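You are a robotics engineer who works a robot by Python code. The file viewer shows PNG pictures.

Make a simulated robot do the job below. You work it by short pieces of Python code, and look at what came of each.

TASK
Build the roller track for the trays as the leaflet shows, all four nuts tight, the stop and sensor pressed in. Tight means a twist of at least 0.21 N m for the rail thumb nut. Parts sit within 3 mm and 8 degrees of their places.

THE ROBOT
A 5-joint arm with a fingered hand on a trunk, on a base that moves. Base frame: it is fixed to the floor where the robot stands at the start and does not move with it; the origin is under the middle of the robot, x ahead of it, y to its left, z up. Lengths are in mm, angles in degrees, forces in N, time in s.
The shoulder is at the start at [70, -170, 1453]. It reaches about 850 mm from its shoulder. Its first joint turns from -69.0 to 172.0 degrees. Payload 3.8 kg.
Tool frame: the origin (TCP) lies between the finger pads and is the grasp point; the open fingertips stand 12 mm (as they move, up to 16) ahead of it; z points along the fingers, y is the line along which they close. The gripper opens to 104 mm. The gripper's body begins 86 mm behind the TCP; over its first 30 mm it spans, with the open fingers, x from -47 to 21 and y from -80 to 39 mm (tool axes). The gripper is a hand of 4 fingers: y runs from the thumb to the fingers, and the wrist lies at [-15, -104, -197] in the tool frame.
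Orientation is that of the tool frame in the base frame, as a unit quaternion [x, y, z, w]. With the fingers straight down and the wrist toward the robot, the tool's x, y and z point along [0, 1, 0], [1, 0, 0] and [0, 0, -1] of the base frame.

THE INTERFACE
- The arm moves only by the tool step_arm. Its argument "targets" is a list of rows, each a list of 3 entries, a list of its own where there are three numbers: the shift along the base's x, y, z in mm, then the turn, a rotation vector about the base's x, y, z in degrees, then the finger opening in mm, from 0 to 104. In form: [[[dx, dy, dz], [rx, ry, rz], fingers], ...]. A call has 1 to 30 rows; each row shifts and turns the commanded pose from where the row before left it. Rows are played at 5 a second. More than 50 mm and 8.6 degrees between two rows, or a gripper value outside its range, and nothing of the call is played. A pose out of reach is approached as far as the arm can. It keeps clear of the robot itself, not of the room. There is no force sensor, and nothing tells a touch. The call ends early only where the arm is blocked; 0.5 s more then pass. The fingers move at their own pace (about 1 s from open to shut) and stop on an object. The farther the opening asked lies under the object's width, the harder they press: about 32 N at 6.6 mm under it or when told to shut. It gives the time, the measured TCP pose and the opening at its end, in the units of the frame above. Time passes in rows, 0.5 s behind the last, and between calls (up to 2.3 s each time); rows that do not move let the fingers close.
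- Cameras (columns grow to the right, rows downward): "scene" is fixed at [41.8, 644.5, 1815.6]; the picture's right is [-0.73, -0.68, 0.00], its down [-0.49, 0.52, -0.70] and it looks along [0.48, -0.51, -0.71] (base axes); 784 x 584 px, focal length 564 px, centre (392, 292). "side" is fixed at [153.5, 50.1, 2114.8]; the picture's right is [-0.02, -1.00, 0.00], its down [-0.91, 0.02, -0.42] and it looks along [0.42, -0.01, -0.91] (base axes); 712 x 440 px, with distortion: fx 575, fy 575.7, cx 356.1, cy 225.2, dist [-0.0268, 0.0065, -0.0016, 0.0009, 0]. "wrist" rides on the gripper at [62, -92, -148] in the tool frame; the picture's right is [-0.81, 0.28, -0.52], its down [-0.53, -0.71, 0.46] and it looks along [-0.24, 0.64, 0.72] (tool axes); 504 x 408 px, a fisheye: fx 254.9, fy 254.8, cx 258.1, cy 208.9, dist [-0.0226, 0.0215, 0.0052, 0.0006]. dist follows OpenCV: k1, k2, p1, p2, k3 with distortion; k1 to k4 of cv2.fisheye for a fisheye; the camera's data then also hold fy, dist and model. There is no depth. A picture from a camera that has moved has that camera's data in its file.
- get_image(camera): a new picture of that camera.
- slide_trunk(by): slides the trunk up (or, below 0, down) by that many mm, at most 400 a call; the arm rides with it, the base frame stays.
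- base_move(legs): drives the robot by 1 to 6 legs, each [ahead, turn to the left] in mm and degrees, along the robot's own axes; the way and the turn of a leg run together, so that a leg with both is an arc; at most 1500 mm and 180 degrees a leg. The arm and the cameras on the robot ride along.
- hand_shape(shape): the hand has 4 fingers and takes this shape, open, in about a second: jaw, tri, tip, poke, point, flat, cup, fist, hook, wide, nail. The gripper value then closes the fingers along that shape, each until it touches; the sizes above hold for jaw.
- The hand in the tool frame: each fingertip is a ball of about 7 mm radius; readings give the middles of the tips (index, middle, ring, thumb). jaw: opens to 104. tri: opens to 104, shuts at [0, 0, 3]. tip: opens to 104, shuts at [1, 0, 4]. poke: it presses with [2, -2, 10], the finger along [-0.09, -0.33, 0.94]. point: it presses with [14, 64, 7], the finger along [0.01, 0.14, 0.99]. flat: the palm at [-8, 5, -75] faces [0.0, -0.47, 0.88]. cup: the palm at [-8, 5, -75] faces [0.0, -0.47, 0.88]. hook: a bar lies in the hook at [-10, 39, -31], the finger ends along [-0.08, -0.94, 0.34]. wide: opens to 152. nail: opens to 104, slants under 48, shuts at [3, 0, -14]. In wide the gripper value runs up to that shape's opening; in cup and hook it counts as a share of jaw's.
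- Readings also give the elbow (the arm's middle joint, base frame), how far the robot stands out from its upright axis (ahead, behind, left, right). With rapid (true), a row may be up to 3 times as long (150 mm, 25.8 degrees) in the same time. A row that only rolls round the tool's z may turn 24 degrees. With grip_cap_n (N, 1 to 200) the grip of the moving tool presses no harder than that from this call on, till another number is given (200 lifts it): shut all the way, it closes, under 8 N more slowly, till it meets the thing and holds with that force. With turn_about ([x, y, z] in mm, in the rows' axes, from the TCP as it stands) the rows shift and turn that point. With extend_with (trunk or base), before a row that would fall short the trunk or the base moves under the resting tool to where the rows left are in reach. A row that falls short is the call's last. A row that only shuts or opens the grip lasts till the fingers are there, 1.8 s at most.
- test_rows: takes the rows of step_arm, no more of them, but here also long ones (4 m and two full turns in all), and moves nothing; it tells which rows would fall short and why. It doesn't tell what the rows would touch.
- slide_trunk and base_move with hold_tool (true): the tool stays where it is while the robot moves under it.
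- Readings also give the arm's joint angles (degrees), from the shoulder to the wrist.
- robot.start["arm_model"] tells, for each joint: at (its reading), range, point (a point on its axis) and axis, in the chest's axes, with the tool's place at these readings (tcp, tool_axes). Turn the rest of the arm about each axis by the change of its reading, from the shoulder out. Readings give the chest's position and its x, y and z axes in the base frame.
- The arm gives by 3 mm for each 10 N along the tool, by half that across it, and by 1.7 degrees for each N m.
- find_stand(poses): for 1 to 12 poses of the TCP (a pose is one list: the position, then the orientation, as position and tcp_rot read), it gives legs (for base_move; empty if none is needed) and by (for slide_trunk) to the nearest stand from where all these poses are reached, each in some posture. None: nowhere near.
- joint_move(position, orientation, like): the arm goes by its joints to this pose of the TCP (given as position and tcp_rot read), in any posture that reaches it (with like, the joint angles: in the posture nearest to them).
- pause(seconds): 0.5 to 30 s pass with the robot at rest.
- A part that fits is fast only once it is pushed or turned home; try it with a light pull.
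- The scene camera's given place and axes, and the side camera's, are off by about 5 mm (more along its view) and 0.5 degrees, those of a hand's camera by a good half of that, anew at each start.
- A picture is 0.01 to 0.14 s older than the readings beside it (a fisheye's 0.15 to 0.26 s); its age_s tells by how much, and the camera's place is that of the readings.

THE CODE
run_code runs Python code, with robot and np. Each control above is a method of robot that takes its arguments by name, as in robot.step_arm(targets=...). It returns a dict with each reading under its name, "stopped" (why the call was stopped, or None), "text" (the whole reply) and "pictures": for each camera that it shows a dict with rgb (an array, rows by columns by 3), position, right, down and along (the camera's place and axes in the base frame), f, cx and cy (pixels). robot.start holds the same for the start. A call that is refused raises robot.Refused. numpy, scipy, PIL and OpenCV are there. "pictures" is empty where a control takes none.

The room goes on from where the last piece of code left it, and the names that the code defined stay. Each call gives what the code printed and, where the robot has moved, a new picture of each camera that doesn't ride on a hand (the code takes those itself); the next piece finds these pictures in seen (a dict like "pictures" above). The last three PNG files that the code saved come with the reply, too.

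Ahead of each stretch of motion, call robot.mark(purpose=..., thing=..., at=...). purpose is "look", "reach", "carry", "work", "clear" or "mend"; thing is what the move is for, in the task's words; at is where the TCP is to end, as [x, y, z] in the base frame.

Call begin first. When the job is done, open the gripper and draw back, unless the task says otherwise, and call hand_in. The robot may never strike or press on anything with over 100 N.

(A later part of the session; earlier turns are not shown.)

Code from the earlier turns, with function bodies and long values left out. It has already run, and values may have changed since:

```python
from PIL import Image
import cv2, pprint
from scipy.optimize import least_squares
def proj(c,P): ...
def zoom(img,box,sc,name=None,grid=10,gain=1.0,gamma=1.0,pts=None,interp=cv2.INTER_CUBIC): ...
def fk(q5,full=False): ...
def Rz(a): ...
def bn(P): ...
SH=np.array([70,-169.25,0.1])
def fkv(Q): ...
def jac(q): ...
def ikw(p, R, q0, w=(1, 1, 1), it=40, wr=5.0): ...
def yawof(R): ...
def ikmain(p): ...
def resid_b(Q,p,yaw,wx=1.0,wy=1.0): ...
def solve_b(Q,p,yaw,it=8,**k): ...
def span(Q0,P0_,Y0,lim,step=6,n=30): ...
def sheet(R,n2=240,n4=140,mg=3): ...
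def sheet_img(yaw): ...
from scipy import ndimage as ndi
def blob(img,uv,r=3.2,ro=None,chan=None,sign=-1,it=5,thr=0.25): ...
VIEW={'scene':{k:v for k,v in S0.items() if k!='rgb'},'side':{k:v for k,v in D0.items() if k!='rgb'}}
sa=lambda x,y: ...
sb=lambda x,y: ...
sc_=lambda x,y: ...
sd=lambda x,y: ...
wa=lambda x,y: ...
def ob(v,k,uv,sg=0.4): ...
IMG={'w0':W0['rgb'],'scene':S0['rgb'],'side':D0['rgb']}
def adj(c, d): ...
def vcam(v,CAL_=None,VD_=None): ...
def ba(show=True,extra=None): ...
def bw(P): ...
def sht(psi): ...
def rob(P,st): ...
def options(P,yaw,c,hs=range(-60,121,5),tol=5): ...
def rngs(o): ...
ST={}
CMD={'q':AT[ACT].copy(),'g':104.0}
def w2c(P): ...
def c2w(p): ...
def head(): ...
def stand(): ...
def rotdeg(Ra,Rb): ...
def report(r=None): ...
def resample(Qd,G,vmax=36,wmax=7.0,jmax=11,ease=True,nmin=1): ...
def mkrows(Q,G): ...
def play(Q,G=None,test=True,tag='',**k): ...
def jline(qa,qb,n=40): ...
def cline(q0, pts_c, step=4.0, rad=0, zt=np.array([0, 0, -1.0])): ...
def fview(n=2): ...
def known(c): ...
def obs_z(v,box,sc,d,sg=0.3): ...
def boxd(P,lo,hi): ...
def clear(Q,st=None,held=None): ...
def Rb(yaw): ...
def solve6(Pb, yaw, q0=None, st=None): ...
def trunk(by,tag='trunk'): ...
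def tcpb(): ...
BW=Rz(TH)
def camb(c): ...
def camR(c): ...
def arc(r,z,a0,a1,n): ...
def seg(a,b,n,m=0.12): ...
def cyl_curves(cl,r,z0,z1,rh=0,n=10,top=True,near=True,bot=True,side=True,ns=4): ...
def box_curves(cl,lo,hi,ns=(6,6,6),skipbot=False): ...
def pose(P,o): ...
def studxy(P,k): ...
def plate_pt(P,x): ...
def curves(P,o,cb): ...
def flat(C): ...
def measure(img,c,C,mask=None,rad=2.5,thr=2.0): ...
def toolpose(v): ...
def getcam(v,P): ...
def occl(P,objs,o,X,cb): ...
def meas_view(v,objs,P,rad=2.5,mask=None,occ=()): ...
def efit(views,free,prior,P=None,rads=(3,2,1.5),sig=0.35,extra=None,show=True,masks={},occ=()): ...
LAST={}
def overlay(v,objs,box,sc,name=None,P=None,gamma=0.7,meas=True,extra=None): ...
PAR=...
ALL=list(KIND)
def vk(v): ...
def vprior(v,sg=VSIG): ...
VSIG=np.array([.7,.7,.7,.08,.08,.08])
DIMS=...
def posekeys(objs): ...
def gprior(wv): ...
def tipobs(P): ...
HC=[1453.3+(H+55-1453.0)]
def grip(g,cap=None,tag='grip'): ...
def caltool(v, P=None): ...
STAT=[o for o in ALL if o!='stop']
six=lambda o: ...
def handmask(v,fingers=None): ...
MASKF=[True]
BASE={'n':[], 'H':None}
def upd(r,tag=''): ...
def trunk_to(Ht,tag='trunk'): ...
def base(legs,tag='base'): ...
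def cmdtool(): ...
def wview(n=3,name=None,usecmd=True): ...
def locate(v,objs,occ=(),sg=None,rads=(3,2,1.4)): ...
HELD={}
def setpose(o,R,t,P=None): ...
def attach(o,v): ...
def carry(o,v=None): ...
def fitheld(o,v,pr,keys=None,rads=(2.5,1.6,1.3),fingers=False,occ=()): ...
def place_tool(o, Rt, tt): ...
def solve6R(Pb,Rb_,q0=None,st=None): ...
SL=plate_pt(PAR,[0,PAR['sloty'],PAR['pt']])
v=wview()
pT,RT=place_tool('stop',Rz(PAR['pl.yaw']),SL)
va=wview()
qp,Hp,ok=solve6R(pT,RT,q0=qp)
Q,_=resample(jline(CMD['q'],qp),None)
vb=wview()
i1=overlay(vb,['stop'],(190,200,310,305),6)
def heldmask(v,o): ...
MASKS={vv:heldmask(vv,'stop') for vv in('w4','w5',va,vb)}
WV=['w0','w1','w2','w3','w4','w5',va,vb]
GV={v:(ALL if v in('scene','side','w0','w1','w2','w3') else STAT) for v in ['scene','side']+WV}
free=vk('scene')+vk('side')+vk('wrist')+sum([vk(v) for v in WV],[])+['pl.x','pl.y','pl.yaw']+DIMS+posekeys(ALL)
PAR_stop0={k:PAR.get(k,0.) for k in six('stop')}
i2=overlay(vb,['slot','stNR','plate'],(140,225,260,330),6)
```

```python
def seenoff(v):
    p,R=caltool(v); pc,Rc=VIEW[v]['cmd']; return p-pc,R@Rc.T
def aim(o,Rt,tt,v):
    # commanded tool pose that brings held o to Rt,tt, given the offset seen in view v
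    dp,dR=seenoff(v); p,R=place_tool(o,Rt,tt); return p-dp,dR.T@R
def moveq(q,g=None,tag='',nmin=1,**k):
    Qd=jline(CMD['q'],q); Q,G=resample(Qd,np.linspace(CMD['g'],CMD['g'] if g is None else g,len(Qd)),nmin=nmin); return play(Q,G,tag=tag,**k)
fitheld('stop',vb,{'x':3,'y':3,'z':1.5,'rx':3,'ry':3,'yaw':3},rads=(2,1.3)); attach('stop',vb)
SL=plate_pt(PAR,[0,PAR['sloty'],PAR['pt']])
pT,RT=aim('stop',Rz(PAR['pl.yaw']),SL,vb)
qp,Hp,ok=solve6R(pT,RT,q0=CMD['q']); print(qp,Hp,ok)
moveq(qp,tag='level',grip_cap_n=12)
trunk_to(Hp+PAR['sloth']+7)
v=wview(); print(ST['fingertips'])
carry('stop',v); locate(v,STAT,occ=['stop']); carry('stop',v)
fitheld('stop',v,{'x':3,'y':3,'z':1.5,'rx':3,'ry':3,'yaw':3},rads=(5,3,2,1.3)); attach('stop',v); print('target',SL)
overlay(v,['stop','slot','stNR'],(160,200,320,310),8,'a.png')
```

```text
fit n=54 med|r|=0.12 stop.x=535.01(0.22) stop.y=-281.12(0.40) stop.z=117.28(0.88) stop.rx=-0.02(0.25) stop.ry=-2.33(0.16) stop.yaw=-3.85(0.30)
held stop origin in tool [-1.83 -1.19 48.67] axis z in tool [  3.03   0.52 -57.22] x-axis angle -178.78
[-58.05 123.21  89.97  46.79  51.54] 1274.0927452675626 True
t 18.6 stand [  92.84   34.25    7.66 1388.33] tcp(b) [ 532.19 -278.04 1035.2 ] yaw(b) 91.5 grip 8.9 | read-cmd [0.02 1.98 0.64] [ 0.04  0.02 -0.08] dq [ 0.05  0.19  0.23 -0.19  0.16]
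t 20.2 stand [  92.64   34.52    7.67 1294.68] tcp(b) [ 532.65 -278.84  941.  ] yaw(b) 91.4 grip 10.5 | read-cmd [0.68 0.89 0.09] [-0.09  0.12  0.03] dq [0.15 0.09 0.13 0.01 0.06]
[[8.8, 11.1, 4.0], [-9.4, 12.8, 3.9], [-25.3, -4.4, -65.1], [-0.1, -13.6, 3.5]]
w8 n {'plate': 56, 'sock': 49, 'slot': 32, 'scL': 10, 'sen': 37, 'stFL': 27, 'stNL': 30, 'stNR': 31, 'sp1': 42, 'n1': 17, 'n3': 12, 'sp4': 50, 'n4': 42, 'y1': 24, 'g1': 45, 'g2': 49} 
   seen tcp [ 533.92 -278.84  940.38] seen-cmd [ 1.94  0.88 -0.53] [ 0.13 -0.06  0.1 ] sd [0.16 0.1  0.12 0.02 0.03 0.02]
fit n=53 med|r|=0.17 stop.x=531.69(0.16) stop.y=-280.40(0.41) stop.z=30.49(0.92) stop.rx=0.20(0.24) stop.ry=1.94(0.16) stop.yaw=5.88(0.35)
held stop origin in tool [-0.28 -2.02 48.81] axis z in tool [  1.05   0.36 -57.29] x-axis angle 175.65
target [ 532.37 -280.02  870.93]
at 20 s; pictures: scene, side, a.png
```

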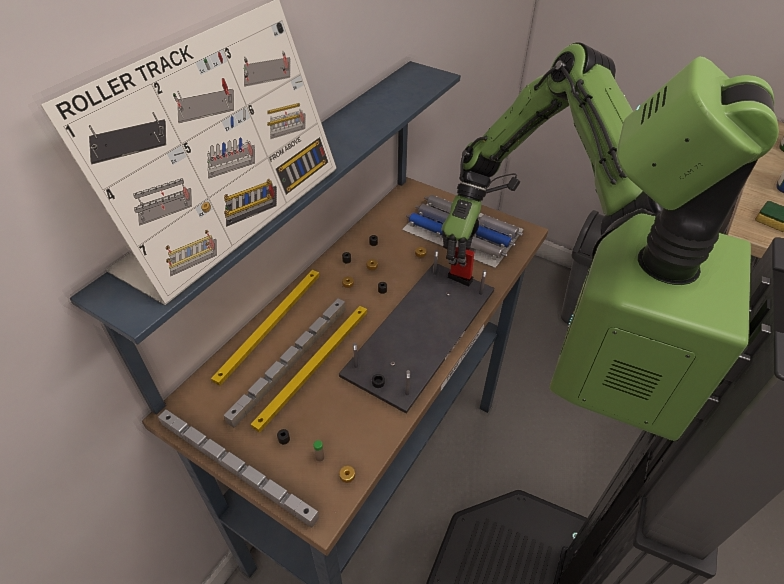

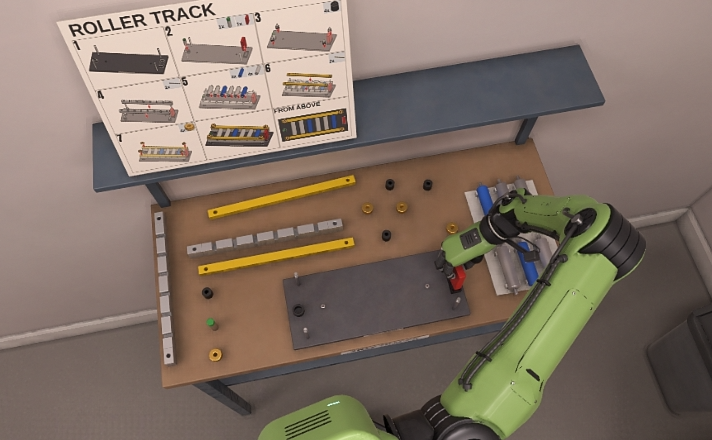

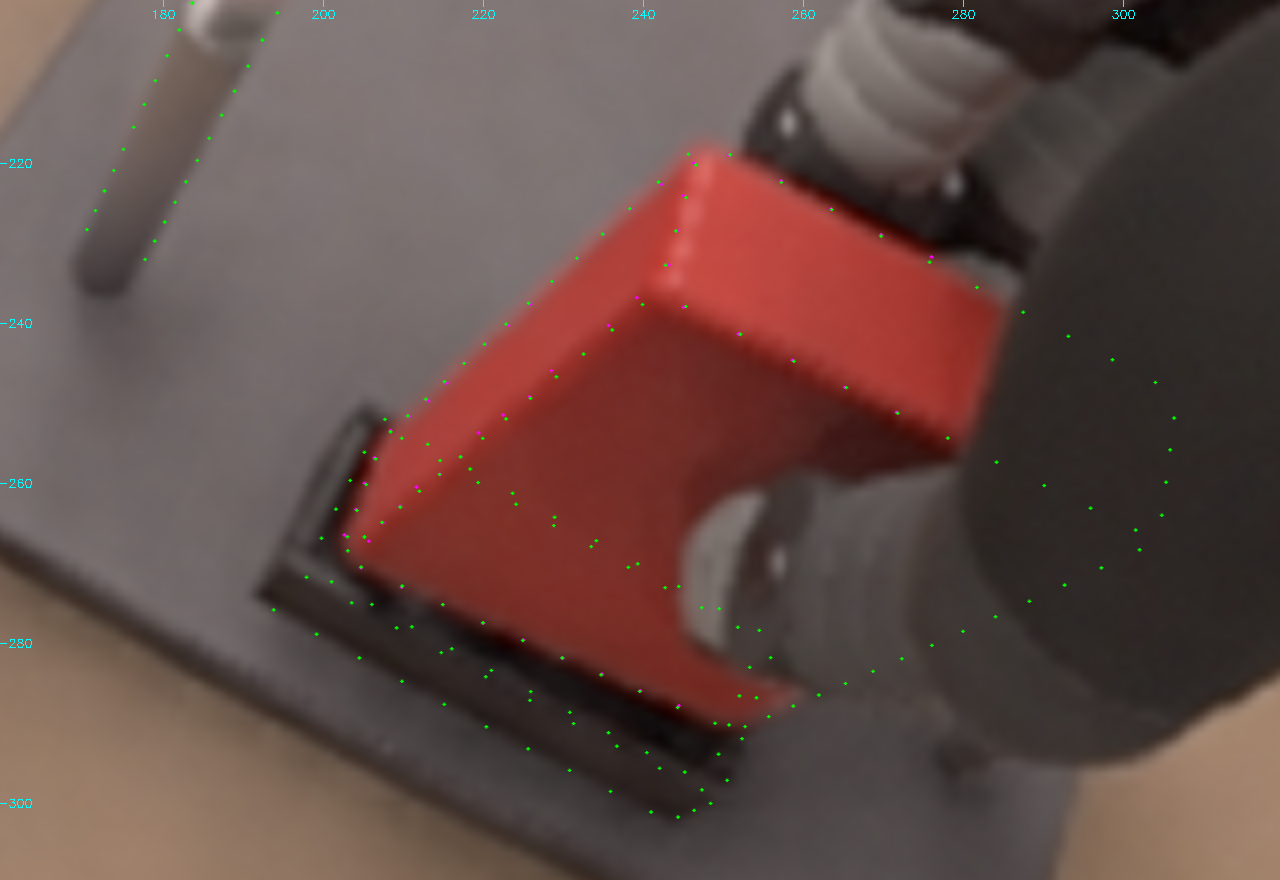

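```python
def hold(g,n=4,cap=None,tag='hold'):
    k={} if cap is None else {'grip_cap_n':cap}
    r=robot.step_arm(targets=[[[0,0,0],[0,0,0],float(g)]]*n,**k); CMD['g']=float(g); upd(r,tag); report(r); print('tips',ST['fingertips']); return r
hold(9.5,3,200)
v=wview(); carry('stop',v); locate(v,STAT,occ=['stop']); carry('stop',v)
fitheld('stop',v,{'x':3,'y':3,'z':1.5,'rx':3,'ry':3,'yaw':4},rads=(5,3,2,1.3)); attach('stop',v); print('target',SL)
overlay(v,['stop','slot','stNR'],(180,200,310,310),6,'a.png')
```

```text
t 21.3 stand [  92.59   34.65    7.67 1294.68] tcp(b) [ 532.65 -278.84  940.5 ] yaw(b) 91.4 grip 10.4 | read-cmd [ 0.71  0.75 -0.41] [0.03 0.13 0.03] dq [0.05 0.09 0.13 0.01 0.06]
tips [[8.6, 12.1, 3.9], [-9.0, 14.6, 4.3], [-25.3, -4.4, -65.1], [-1.3, -15.4, 2.9]]
w9 n {'plate': 55, 'sock': 50, 'slot': 27, 'scL': 10, 'sen': 39, 'stFL': 29, 'stNL': 31, 'stNR': 30, 'sp1': 43, 'n1': 15, 'n3': 12, 'sp4': 50, 'n4': 42, 'y1': 24, 'g1': 42, 'g2': 48} 
   seen tcp [ 532.55 -278.98  940.2 ] seen-cmd [ 0.61  0.6  -0.71] [ 0.09 -0.08  0.08] sd [0.16 0.1  0.12 0.02 0.03 0.02]
fit n=54 med|r|=0.23 stop.x=529.97(0.16) stop.y=-281.43(0.43) stop.z=29.97(0.93) stop.rx=0.57(0.27) stop.ry=2.54(0.16) stop.yaw=6.07(0.37)
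held stop origin in tool [ 0.09 -2.86 49.16] axis z in tool [  0.45  -0.07 -57.3 ] x-axis angle 175.44
target [ 532.37 -280.02  870.93]
at 21 s; pictures: scene, side, a.png
```

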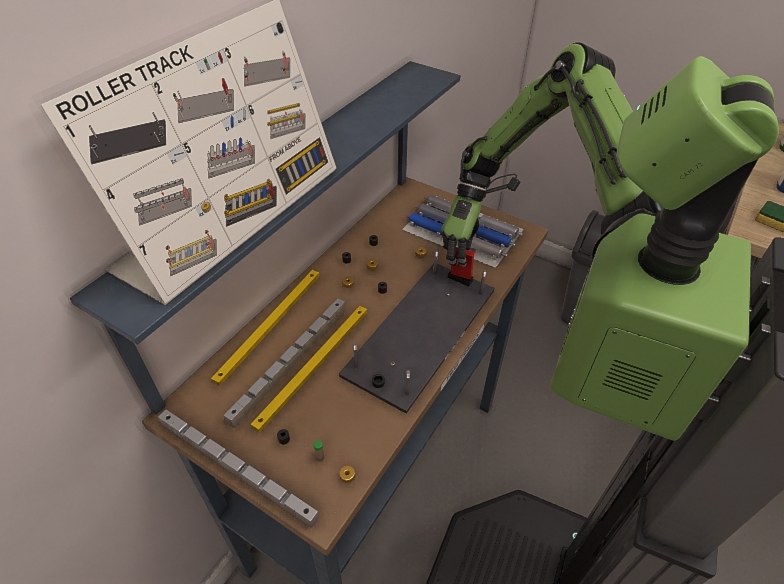

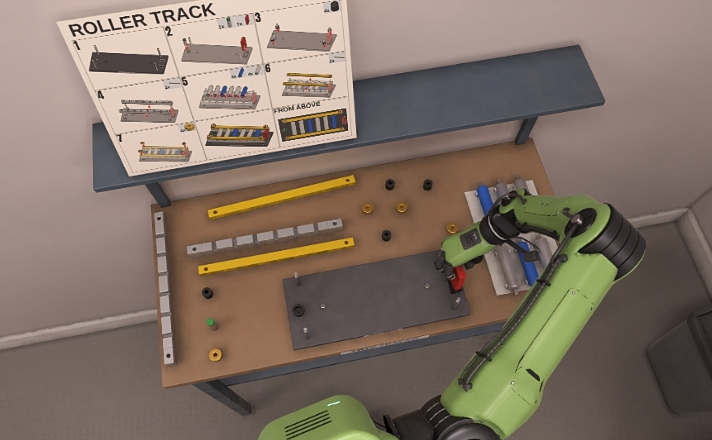

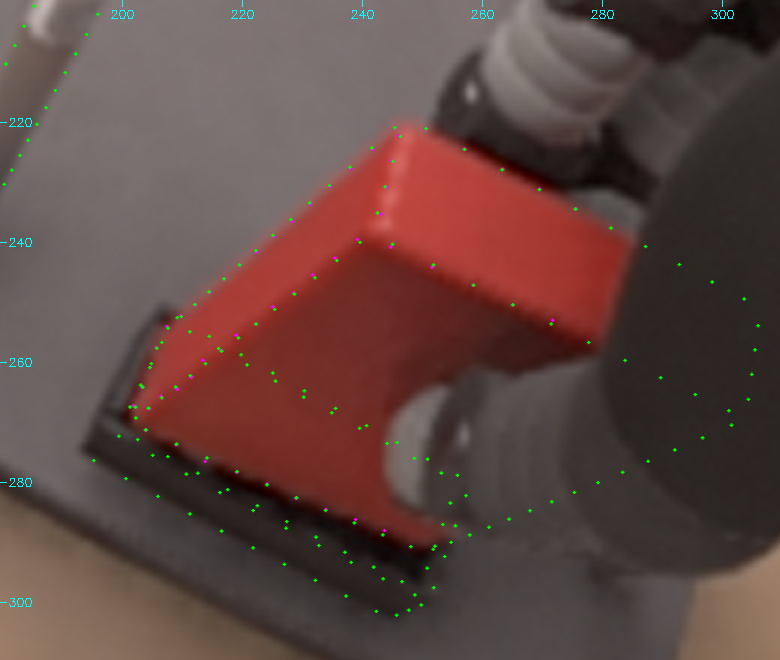

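```python
def moveq(q,g=None,tag='',nmin=1,idle=0,**k):
    Qd=jline(CMD['q'],q); Q,G=resample(Qd,np.linspace(CMD['g'],CMD['g'] if g is None else g,len(Qd)),nmin=nmin)
    if idle: Q=np.vstack([Q]+[Q[-1:]]*idle); G=np.r_[G,[G[-1]]*idle]
    return play(Q,G,tag=tag,**k)
def armmask(cam):
    # rough outline of arm and hand in a fixed camera
    c=getcam(cam,PAR); m=np.zeros(IMG[cam].shape[:2],np.uint8); p,R=cmdtool(); _,_,E,W=fkv(CMD['q']); cb=lambda x:bn(c2w(x)); T=np.array(ST['fingertips']); tl=lambda x:p+R@np.array(x,float)
    caps=[(cb(SH),cb(E),75),(cb(E),cb(W),55),(cb(W),tl([-13,-40,-120]),45),(tl([-13,-40,-120]),tl([-11,30,-65]),36),(tl([62,-92,-148]),tl([0,-95,-175]),24),(cb([0,0,-60]),cb([0,0,300]),190)]
    for i,kx in((0,12),(1,-8),(2,-27)):
        if T[i][2]>-25:
            mid=[(T[i][0]+kx)/2,max(T[i][1]*.45+30,T[i][1]+4),-22]; caps+=[(tl(T[i]),tl(mid),8),(tl(mid),tl([kx,48,-55]),10)]
    mid=[0,T[3][1]*.7-18,-22]; caps+=[(tl(T[3]),tl(mid),8.5),(tl(mid),tl([0,T[3][1]*.3-36,-55]),13),(tl([0,T[3][1]*.3-36,-55]),tl([0,-45,-90]),18)]
    for a,b,r_ in caps:
        for t in np.linspace(0,1,14):
            X=a*(1-t)+b*t; d=(X-c['position'])@c['along']
            if d>100: u=proj(c,X)[0]; cv2.circle(m,(int(round(u[0])),int(round(u[1]))),int(c['f']*r_/d+1.5),1,-1)
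    return m>0
def fitheld(o,v,pr,rads=(2.5,1.6,1.3),fingers=False,occ=(),fixed=()):
    MASKF[0]=fingers
    try:
        efit({v:[o]},[o+'.'+k for k in pr],{o+'.'+k:x for k,x in pr.items()},show=2,rads=rads,occ=occ)
        if fixed:
            efit({v:[o],**{c+'_now':[o] for c in fixed}},[o+'.'+k for k in pr],{o+'.'+k:x for k,x in pr.items()},show=2,rads=(1.5,1.2),occ=occ,masks={c+'_now':armmask(c) for c in fixed})
            print('   n',{k:sum(len(m[0]) for m in x.values()) for k,x in LAST['M'].items()})
    finally: MASKF[0]=True
def around(v,X,half,sc,objs,**k):
    u=proj(getcam(v,PAR),X)[0].round().astype(int); return overlay(v,objs,(u[0]-half,u[1]-half,u[0]+half,u[1]+half),sc,**k)
pT,RT=aim('stop',Rz(PAR['pl.yaw']),SL,v)
qp,Hp,ok=solve6R(pT,RT,q0=CMD['q']); print(qp,Hp,ok,'hover after arm move',HC[0]-Hp-PAR['sloth'])
if HC[0]-Hp-PAR['sloth']<3: trunk_to(Hp+PAR['sloth']+4)
moveq(qp,tag='level',nmin=2,idle=2)
v=wview(); fview(); print(ST['fingertips']); carry('stop',v); locate(v,STAT,occ=['stop']); carry('stop',v)
fitheld('stop',v,{'x':3,'y':3,'z':1.5,'rx':3,'ry':3,'yaw':4},rads=(5,3,2,1.3),fixed=['scene','side']); attach('stop',v); print('target',SL)
Image.fromarray(np.hstack([around(v,SL+[0,0,40],60,5,['stop','slot']),around('scene_now',SL+[0,0,30],25,12,['stop']),around('side_now',SL+[0,0,30],25,12,['stop'])])).save('a.png')
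```

```text
[-56.77 119.9   93.7   38.96  53.26] 1285.2302618617557 True hover after arm move -4.137516594193194
t 22.2 stand [  92.41   34.6     7.67 1302.81] tcp(b) [ 531.83 -278.89  948.8 ] yaw(b) 91.4 grip 11.1 | read-cmd [ 0.06  0.74 -0.25] [-0.09  0.12  0.03] dq [0.15 0.09 0.13 0.11 0.16]
t 23.5 stand [  92.26   34.59    7.67 1302.81] tcp(b) [ 531.95 -276.57  939.  ] yaw(b) 85.4 grip 10.8 | read-cmd [-0.2   1.22  0.62] [-0.31 -0.06 -0.02] dq [ 0.27 -0.1   0.2   0.14  0.04]
[[9.0, 11.1, 3.7], [-9.8, 12.4, 4.2], [-25.3, -4.4, -65.1], [-2.7, -15.2, 3.3]]
w10 n {'plate': 61, 'sock': 50, 'slot': 39, 'scL': 9, 'scR': 4, 'sen': 43, 'stFL': 30, 'stNL': 29, 'stNR': 31, 'sp1': 46, 'n1': 14, 'n3': 10, 'sp4': 50, 'n4': 42, 'y1': 25, 'y2': 24, 'g1': 56, 'g2': 44} 
   seen tcp [ 533.12 -276.3   938.53] seen-cmd [0.97 1.49 0.15] [ 0.3  -0.05  0.05] sd [0.16 0.1  0.13 0.01 0.02 0.02]
fit n=52 med|r|=0.21 stop.x=532.32(0.23) stop.y=-278.77(0.40) stop.z=28.64(0.94) stop.rx=-0.22(0.26) stop.ry=-0.17(0.19) stop.yaw=-1.05(0.37)
fit n=87 med|r|=0.19 stop.x=532.85(0.13) stop.y=-277.38(0.13) stop.z=25.20(0.25) stop.rx=-1.22(0.17) stop.ry=0.37(0.13) stop.yaw=-0.60(0.34)
   n {'w10': 52, 'scene_now': 21, 'side_now': 14}
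held stop origin in tool [-0.26 -1.22 52.21] axis z in tool [  0.21   1.38 -57.28] x-axis angle 176.05
target [ 532.37 -280.02  870.93]
at 23 s; pictures: scene, side, a.png
```

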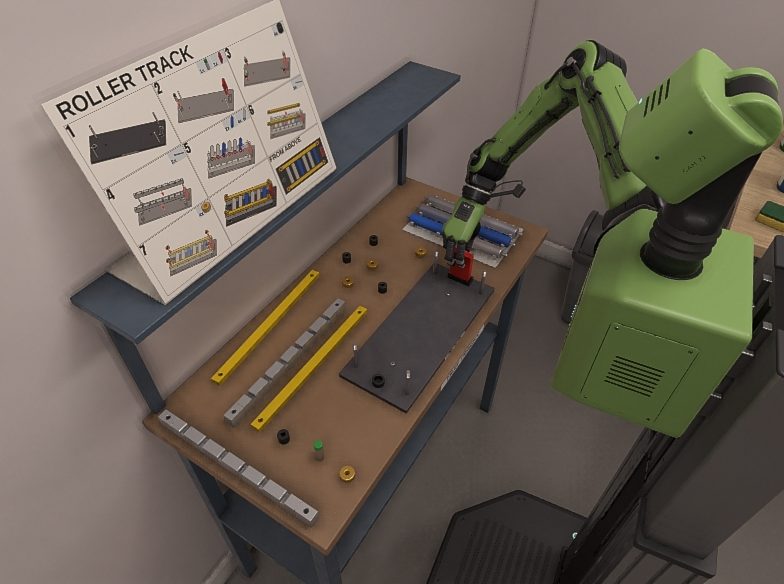

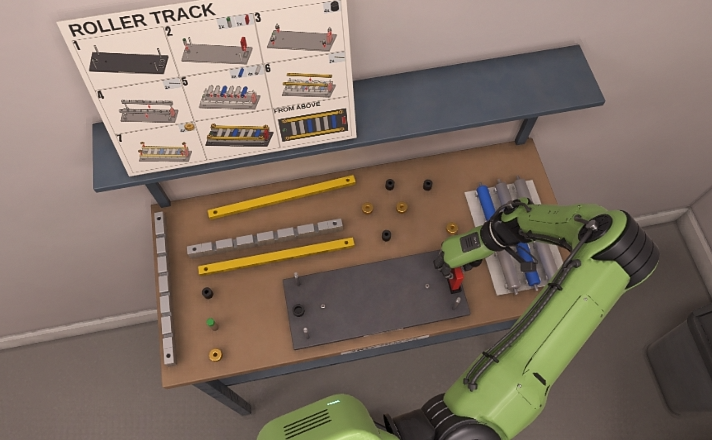

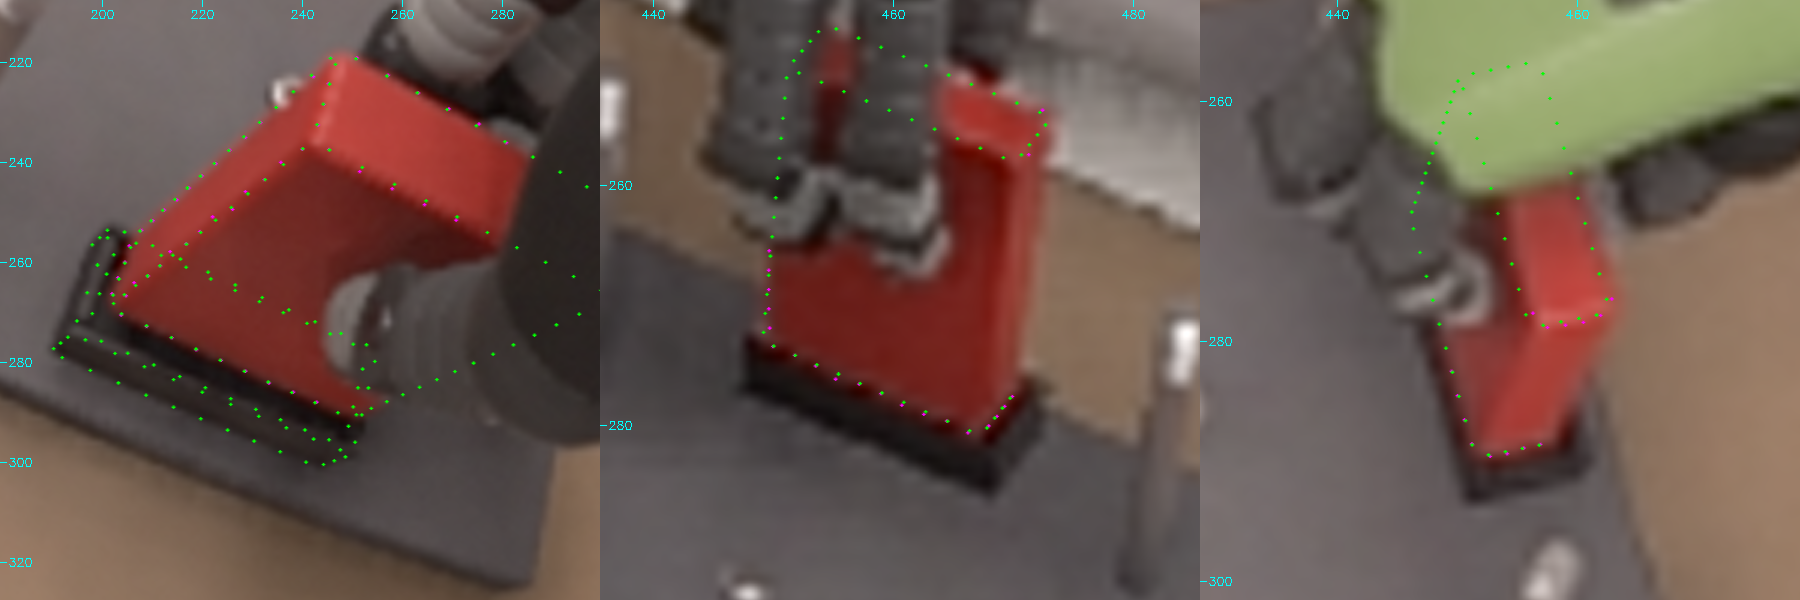

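```python
def solve5(Pb,Rb_,q0=None,w=(1,1,1),off=None):
    # exact position (of point off in the tool), least rotation error; trunk stays
    q=CMD['q'] if q0 is None else q0; R=ST['Rc'].T@BW@Rb_; p=w2c(bw(Pb)); pp=p
    for _ in range(3):
        q,ep,er=ikw(pp,R,q,w)
        if off is None: break
        pp=p+R@off-fk(q)[1]@off
    return q,ep,er
pT,RT=aim('stop',Rz(PAR['pl.yaw']),SL+[0,0,PAR['sloth']+1.5],v)
print(solve6R(pT,RT,q0=CMD['q']),HC[0])
q,ep,er=solve5(pT,RT,off=HELD['stop'][1]); print(q,ep,er)
assert np.abs(er).max()<1.0
moveq(q,tag='align',idle=2)
v=wview(); fview(); print(ST['fingertips']); carry('stop',v); locate(v,STAT,occ=['stop']); carry('stop',v)
fitheld('stop',v,{'x':2,'y':2,'z':0.4,'rx':2,'ry':2,'yaw':3},rads=(3,2,1.3),fixed=['scene','side']); attach('stop',v); print('target',SL)
Image.fromarray(np.hstack([around(v,SL+[0,0,25],50,6,['stop']),around('scene_now',SL+[0,0,30],25,12,['stop'])])).save('a.png')
```

```text
(array([-56.51, 118.86,  92.66,  41.02,  51.99]), np.float64(1300.2957402111779), True) 1302.8134213083895
[-56.71 118.95  93.12  39.94  51.83] 0.005734979573915792 [-0.47  0.3  -0.1 ]
t 24.6 stand [  92.13   34.58    7.67 1302.81] tcp(b) [ 531.99 -279.63  939.  ] yaw(b) 86.0 grip 8.9 | read-cmd [1.04 1.48 0.91] [ 0.13  0.37 -0.06] dq [0.11 0.35 0.08 0.06 0.37]
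[[8.0, 12.4, 3.6], [-10.2, 13.3, 3.5], [-25.3, -4.4, -65.1], [-1.7, -14.1, 3.3]]
w11 n {'plate': 60, 'sock': 49, 'slot': 32, 'scL': 10, 'sen': 37, 'stFL': 29, 'stNL': 28, 'stNR': 29, 'sp1': 44, 'n1': 15, 'n3': 10, 'sp4': 50, 'n4': 42, 'y1': 25, 'y2': 21, 'g1': 52, 'g2': 43} 
   seen tcp [ 532.55 -279.96  937.39] seen-cmd [ 1.6   1.15 -0.7 ] [0.01 0.08 0.05] sd [0.16 0.1  0.12 0.01 0.02 0.02]
fit n=52 med|r|=0.18 stop.x=533.07(0.15) stop.y=-280.56(0.20) stop.z=24.14(0.39) stop.rx=-0.56(0.19) stop.ry=-0.29(0.14) stop.yaw=-0.59(0.35)
fit n=89 med|r|=0.14 stop.x=533.04(0.12) stop.y=-280.55(0.12) stop.z=24.21(0.20) stop.rx=-0.49(0.16) stop.ry=-0.30(0.13) stop.yaw=-0.48(0.34)
   n {'w11': 52, 'scene_now': 23, 'side_now': 14}
held stop origin in tool [-0.56 -1.11 52.05] axis z in tool [  0.36   1.07 -57.29] x-axis angle 176.45
target [ 532.37 -280.02  870.93]
at 25 s; pictures: scene, side, a.png
```

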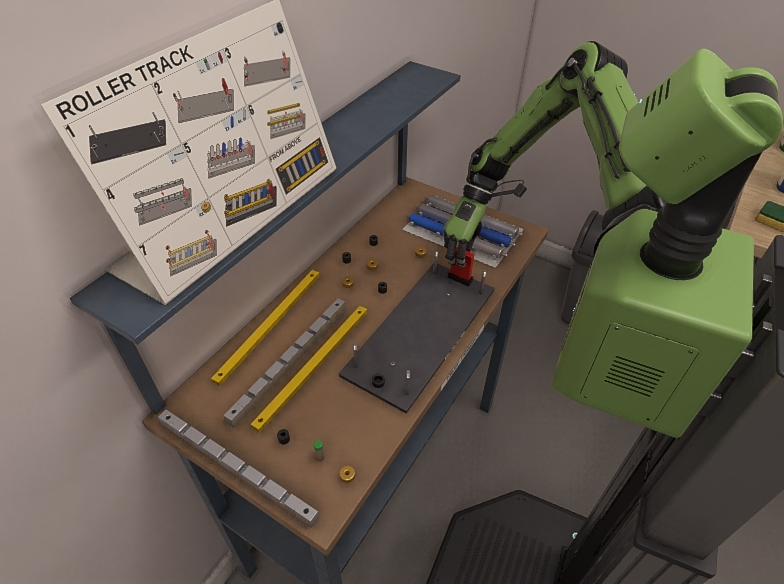

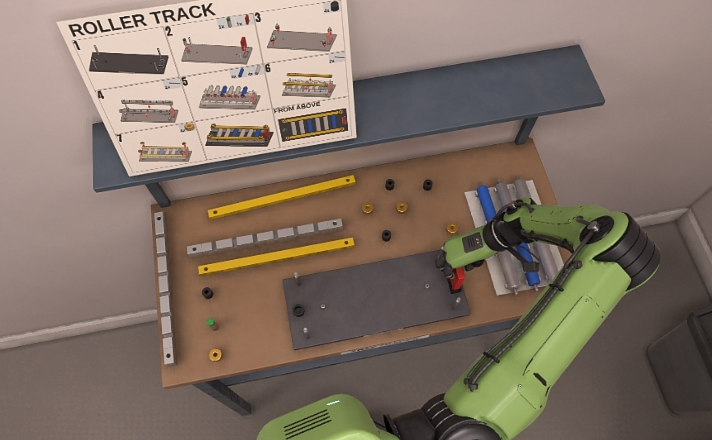

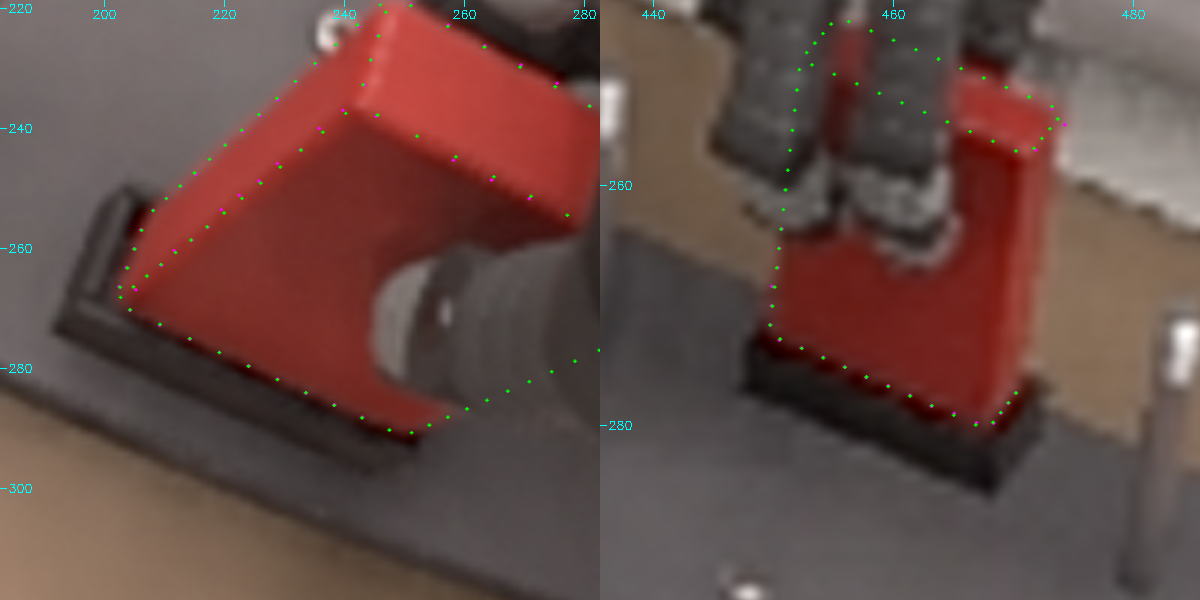

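```python
BASE['fix']=True
robot.mark(purpose='work',thing='stop',at=bw(SL+[0,0,52]).round().tolist())
trunk_to(HC[0]-14.0)
v=wview(); fview(); print(ST['fingertips']); carry('stop',v); locate(v,STAT,occ=['stop']); carry('stop',v)
def stopfit(v):
    # the lower edges are hidden in the slot
    MASKF[0]=False
    mk={}
    for vv in (v,'scene_now','side_now'):
        c=getcam(vv,PAR); m=np.zeros(IMG[vv].shape[:2],np.uint8); X=np.array([plate_pt(PAR,[a*29,PAR['sloty']+b*12,PAR['pt']+z]) for a in(-1,1) for b in(-1,1) for z in(0,15)])
        cv2.fillConvexPoly(m,cv2.convexHull(proj(c,X).round().astype(np.int32)),1); mk[vv]=(m>0)|(armmask(vv[:-4]) if vv!=v else False)
    pr={'x':1.5,'y':1.5,'z':3,'rx':2,'ry':2,'yaw':3}
    efit({k:['stop'] for k in mk},['stop.'+k for k in pr],{'stop.'+k:x for k,x in pr.items()},show=2,masks=mk,rads=(3,2,1.3)); MASKF[0]=True
stopfit(v); print('seated z',PAR['pt'])
Image.fromarray(np.hstack([around(v,SL+[0,0,35],50,6,['stop']),around('scene_now',SL+[0,0,30],25,12,['stop'])])).save('a.png')
```

```text
t 25.5 stand [  92.13   34.58    7.67 1288.81] tcp(b) [ 532.36 -278.78  925.6 ] yaw(b) 86.0 grip 9.0 | read-cmd [1.41 2.33 1.51] [ 0.13  0.25 -0.06] dq [-0.09  0.25  0.28 -0.34  0.27]
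[[10.6, 11.2, 4.5], [-10.2, 13.3, 3.5], [-25.3, -4.4, -65.1], [-0.8, -14.2, 2.8]]
w12 n {'plate': 61, 'sock': 50, 'slot': 29, 'scL': 10, 'scR': 5, 'sen': 45, 'stFL': 28, 'stNL': 29, 'stNR': 31, 'sp1': 47, 'n1': 13, 'sp4': 50, 'n4': 40, 'y1': 26, 'y2': 20, 'g1': 24, 'g2': 39} 
   seen tcp [ 532.46 -280.28  924.02] seen-cmd [ 1.51  0.83 -0.07] [-0.1  -0.02  0.02] sd [0.15 0.09 0.12 0.01 0.02 0.02]
fit n=37 med|r|=0.25 stop.x=532.60(0.47) stop.y=-279.91(0.98) stop.z=12.22(0.63) stop.rx=0.85(0.74) stop.ry=-0.56(0.37) stop.yaw=-0.34(0.54)
seated z 9.818175422840302
at 26 s; pictures: scene, side, a.png
```

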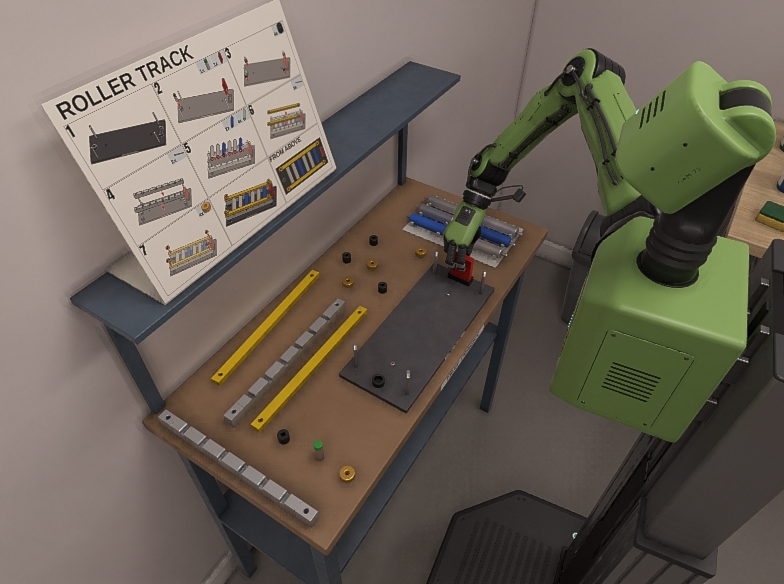

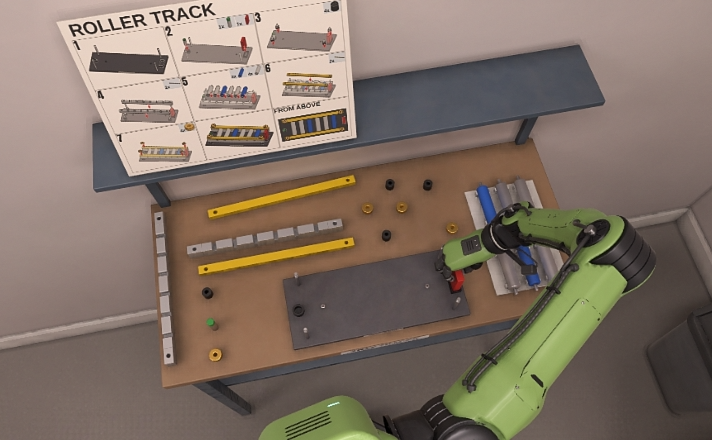

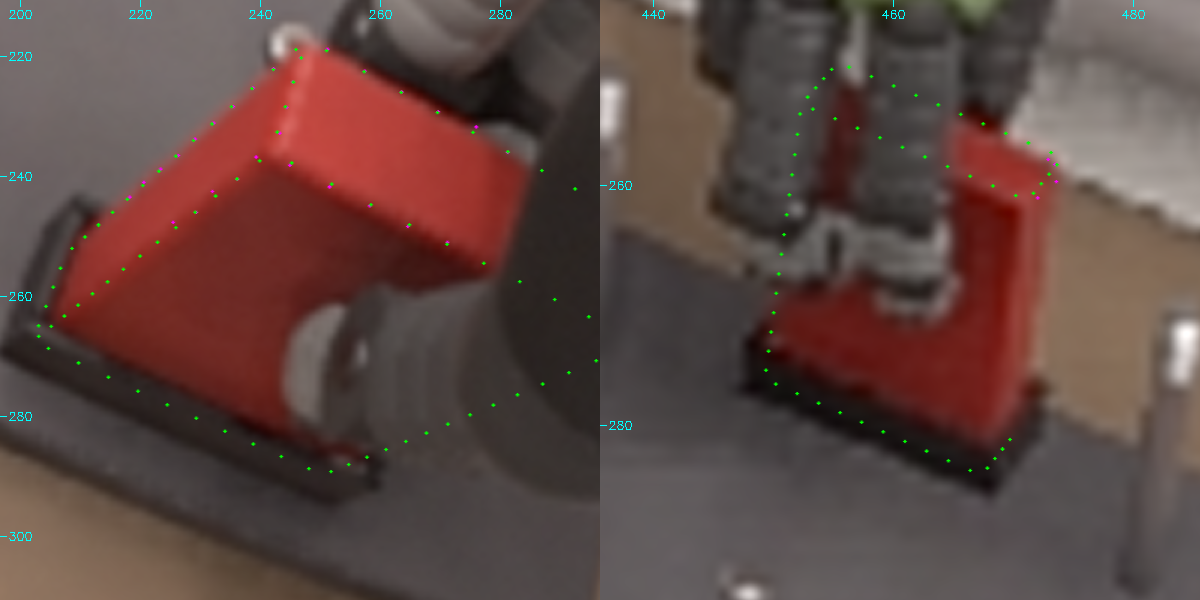

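```python
H_neutral=HC[0]
grip(0)
trunk_to(H_neutral-11.0)
v=wview(); fview(); print(ST['fingertips']); 
VSOFT=np.array([3,3,3,1,1,1.])
def locate2(v,objs,occ=(),shift=(0,0,0)):
    # start from the read pose when the arm gives under load
    c=VIEW[v]; c0=dict(c); c['position']=c['read']['position']; c['right'],c['down'],c['along']=camR(c['read'])
    return locate(v,objs,occ,sg=VSIG*1.6,rads=(4,2.5,1.4))
locate2(v,STAT,occ=['stop']); stopfit(v)
Image.fromarray(np.hstack([around(v,SL+[0,0,35],50,6,['stop']),around('scene_now',SL+[0,0,30],25,12,['stop'])])).save('a.png')
```

```text
t 26.4 stand [  92.13   34.58    7.67 1288.81] tcp(b) [ 534.54 -279.6   925.2 ] yaw(b) 85.4 grip 6.0 | read-cmd [3.59 1.51 1.11] [0.37 0.03 0.52] dq [ 0.11  0.25  0.38 -0.94  0.47]
tips [[15.2, 10.1, 4.0], [-3.8, 11.7, 3.1], [-25.4, -4.9, -62.7], [1.0, -13.1, 2.0]]
t 27.3 stand [  92.13   34.58    7.67 1277.81] tcp(b) [ 535.95 -279.15  923.  ] yaw(b) 85.6 grip 6.5 | read-cmd [5.   1.96 9.91] [ 0.04 -0.21  0.29] dq [ 0.91  0.75 -0.32  0.76  1.27]
[[15.4, 9.5, 2.5], [-5.2, 11.6, 2.4], [-24.6, -3.7, -65.4], [1.2, -14.3, 3.5]]
w13 n {'plate': 62, 'sock': 49, 'slot': 35, 'scL': 10, 'scR': 3, 'sen': 43, 'stFL': 29, 'stNL': 28, 'stNR': 31, 'sp1': 50, 'n1': 18, 'sp4': 50, 'n4': 41, 'y1': 25, 'y2': 22, 'g1': 22, 'g2': 43} 
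   seen tcp [ 535.29 -279.24  922.22] seen-cmd [4.34 1.87 9.13] [-0.31 -0.25 -0.35] sd [0.15 0.09 0.13 0.01 0.03 0.02]
fit n=30 med|r|=0.13 stop.x=532.62(0.55) stop.y=-279.51(1.21) stop.z=14.03(1.08) stop.rx=1.94(0.70) stop.ry=-0.88(0.35) stop.yaw=-0.24(0.46)
at 27 s; pictures: scene, side, a.png
```

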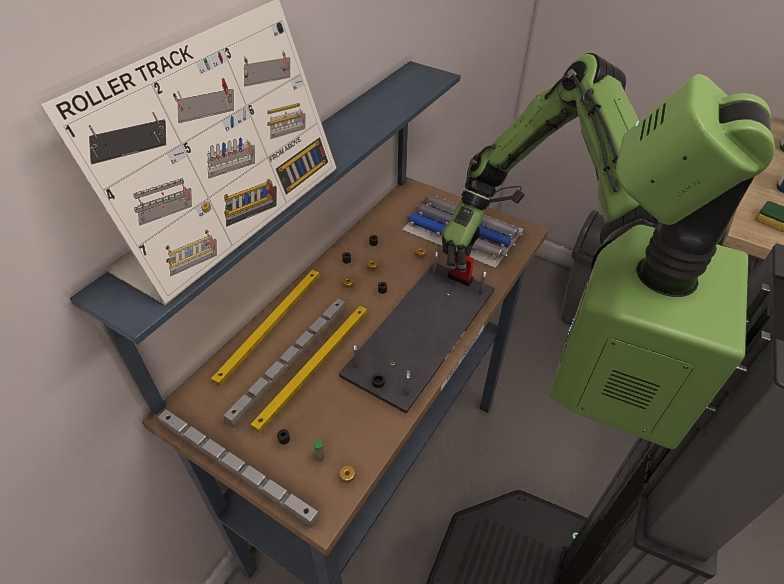

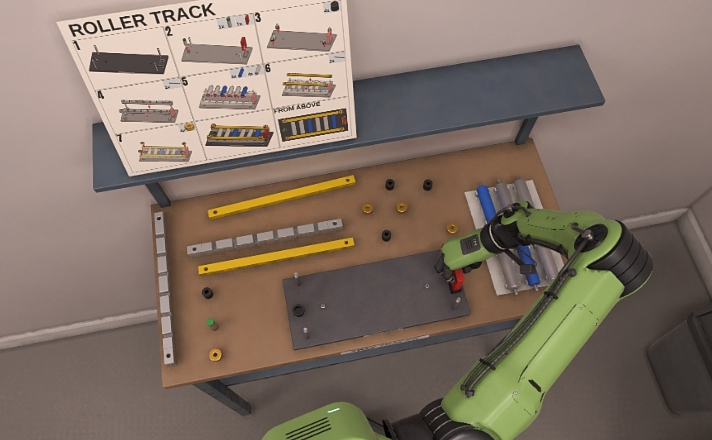

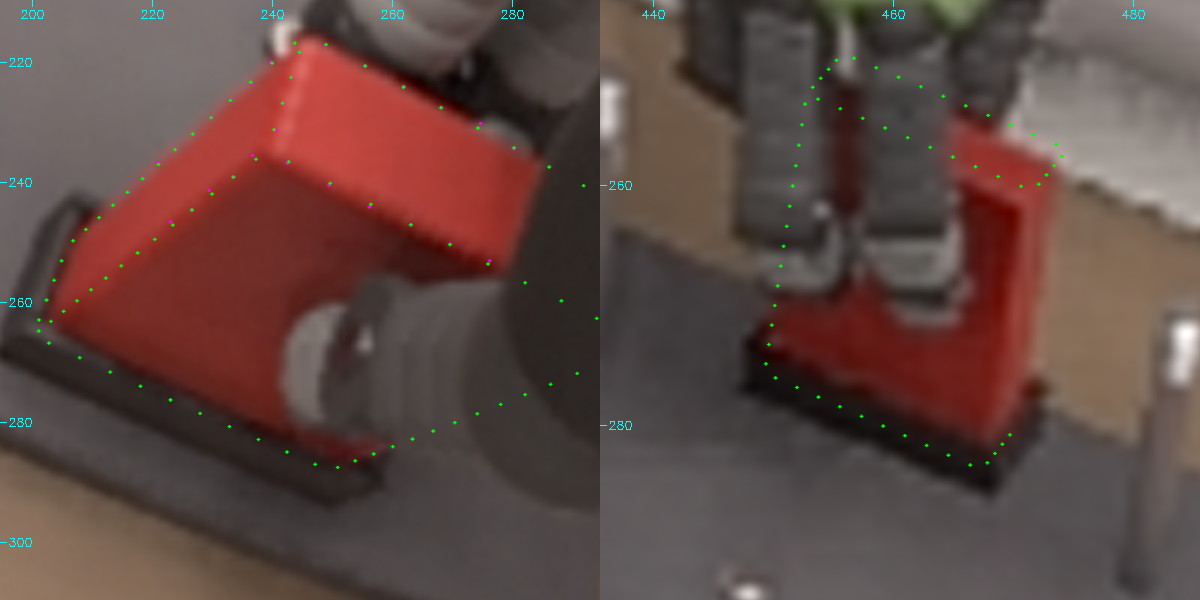

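```python
im_pressed={c:IMG[c+'_now'].copy() for c in('scene','side')}
trunk_to(H_neutral+2.5)
v=wview(); fview(); print(ST['fingertips']); locate2(v,STAT,occ=['stop'])
def shiftof(a,b,box,chan=(1,-1,0)):
    x0,y0,x1,y1=box; f=lambda im:(im.astype(np.float32)@np.array(chan,np.float32))
    A_=f(a); B_=f(b); ys,xs=np.mgrid[y0:y1,x0:x1].astype(float)
    def res(d):
        bb=ndi.map_coordinates(B_,[ys+d[1],xs+d[0]],order=3,prefilter=True).ravel(); aa=A_[y0:y1,x0:x1].ravel(); M=np.c_[bb,np.ones_like(bb)]
        return M@np.linalg.lstsq(M,aa,rcond=None)[0]-aa
    return least_squares(res,[0.01,0.01],diff_step=None,x_scale=1).x
print('top corner shift px',shiftof(im_pressed['scene'],IMG['scene_now'],(467,252,478,266)),' vs before press',shiftof(IMG['scene_12'],IMG['scene_now'],(467,252,478,266)))
print('1 mm up is',proj(getcam('scene',PAR),SL+[-20,0,74])-proj(getcam('scene',PAR),SL+[-20,0,73]))
Image.fromarray(np.hstack([zoom(im,(440,245,485,290),10,grid=10,gamma=.7) for im in (IMG['scene_12'],im_pressed['scene'],IMG['scene_now'])])).save('a.png')
```

```text
t 28.0 stand [  92.13   34.58    7.67 1291.31] tcp(b) [ 533.7  -279.75  924.  ] yaw(b) 85.8 grip 5.2 | read-cmd [ 2.75  1.37 -2.59] [ 0.15 -0.09  0.17] dq [ 0.11  0.05  0.28 -0.44  0.27]
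[[14.6, 10.2, 3.9], [-4.3, 12.4, 2.6], [-24.6, -3.7, -65.4], [1.1, -13.4, 3.0]]
w14 n {'plate': 62, 'sock': 50, 'slot': 29, 'scL': 10, 'scR': 3, 'sen': 43, 'stFL': 29, 'stNL': 30, 'stNR': 31, 'sp1': 49, 'n1': 13, 'sp4': 50, 'n4': 41, 'y1': 26, 'y2': 19, 'g1': 39, 'g2': 43} 
   seen tcp [ 535.43 -279.27  923.29] seen-cmd [ 4.48  1.84 -3.3 ] [-0.02 -0.   -0.15] sd [0.15 0.09 0.12 0.01 0.02 0.02]
top corner shift px [0.09 0.07]  vs before press [0.18 0.07]
1 mm up is [[ 0.05 -0.32]]
at 28 s; pictures: scene, side, a.png
```

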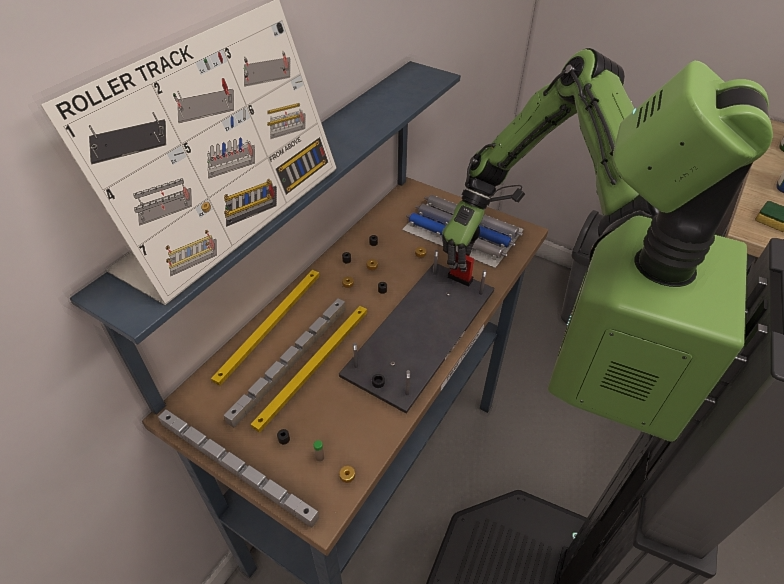

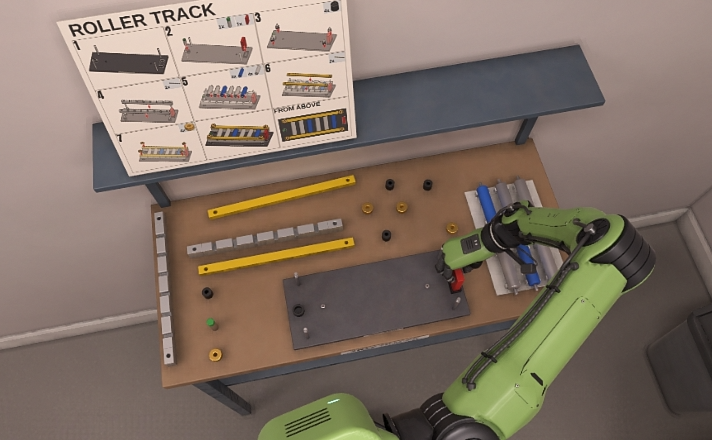

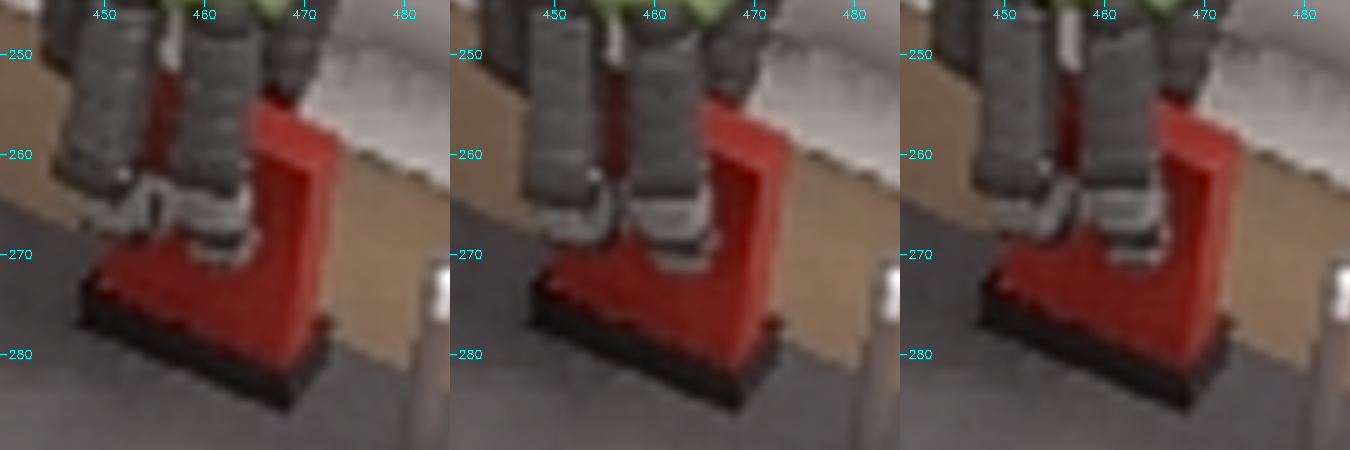

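```python
hold(9.5,3)
v=wview(); fview(); locate2(v,STAT,occ=['stop'])
print('top corner shift px',shiftof(im_pressed['scene'],IMG['scene_now'],(467,252,478,266)))
```

```text
t 29.0 stand [  92.13   34.58    7.67 1291.31] tcp(b) [ 530.86 -280.24  926.9 ] yaw(b) 85.9 grip 12.1 | read-cmd [-0.09  0.88  0.31] [-0.31 -0.    0.05] dq [ 0.21 -0.05  0.18  0.06  0.17]
tips [[15.3, 11.7, 3.9], [-4.4, 13.3, 3.2], [-24.6, -3.7, -65.4], [0.4, -16.6, 3.0]]
w15 n {'plate': 61, 'sock': 50, 'slot': 33, 'scL': 10, 'sen': 43, 'stFL': 31, 'stNL': 30, 'stNR': 31, 'sp1': 46, 'n1': 18, 'n3': 3, 'sp4': 50, 'n4': 42, 'y1': 25, 'y2': 19, 'g1': 20, 'g2': 41} 
   seen tcp [ 531.4  -280.19  925.76] seen-cmd [ 0.45  0.92 -0.83] [ 0.28 -0.1  -0.03] sd [0.15 0.09 0.13 0.01 0.03 0.02]
top corner shift px [0.39 0.18]
at 29 s; pictures: scene, side
```

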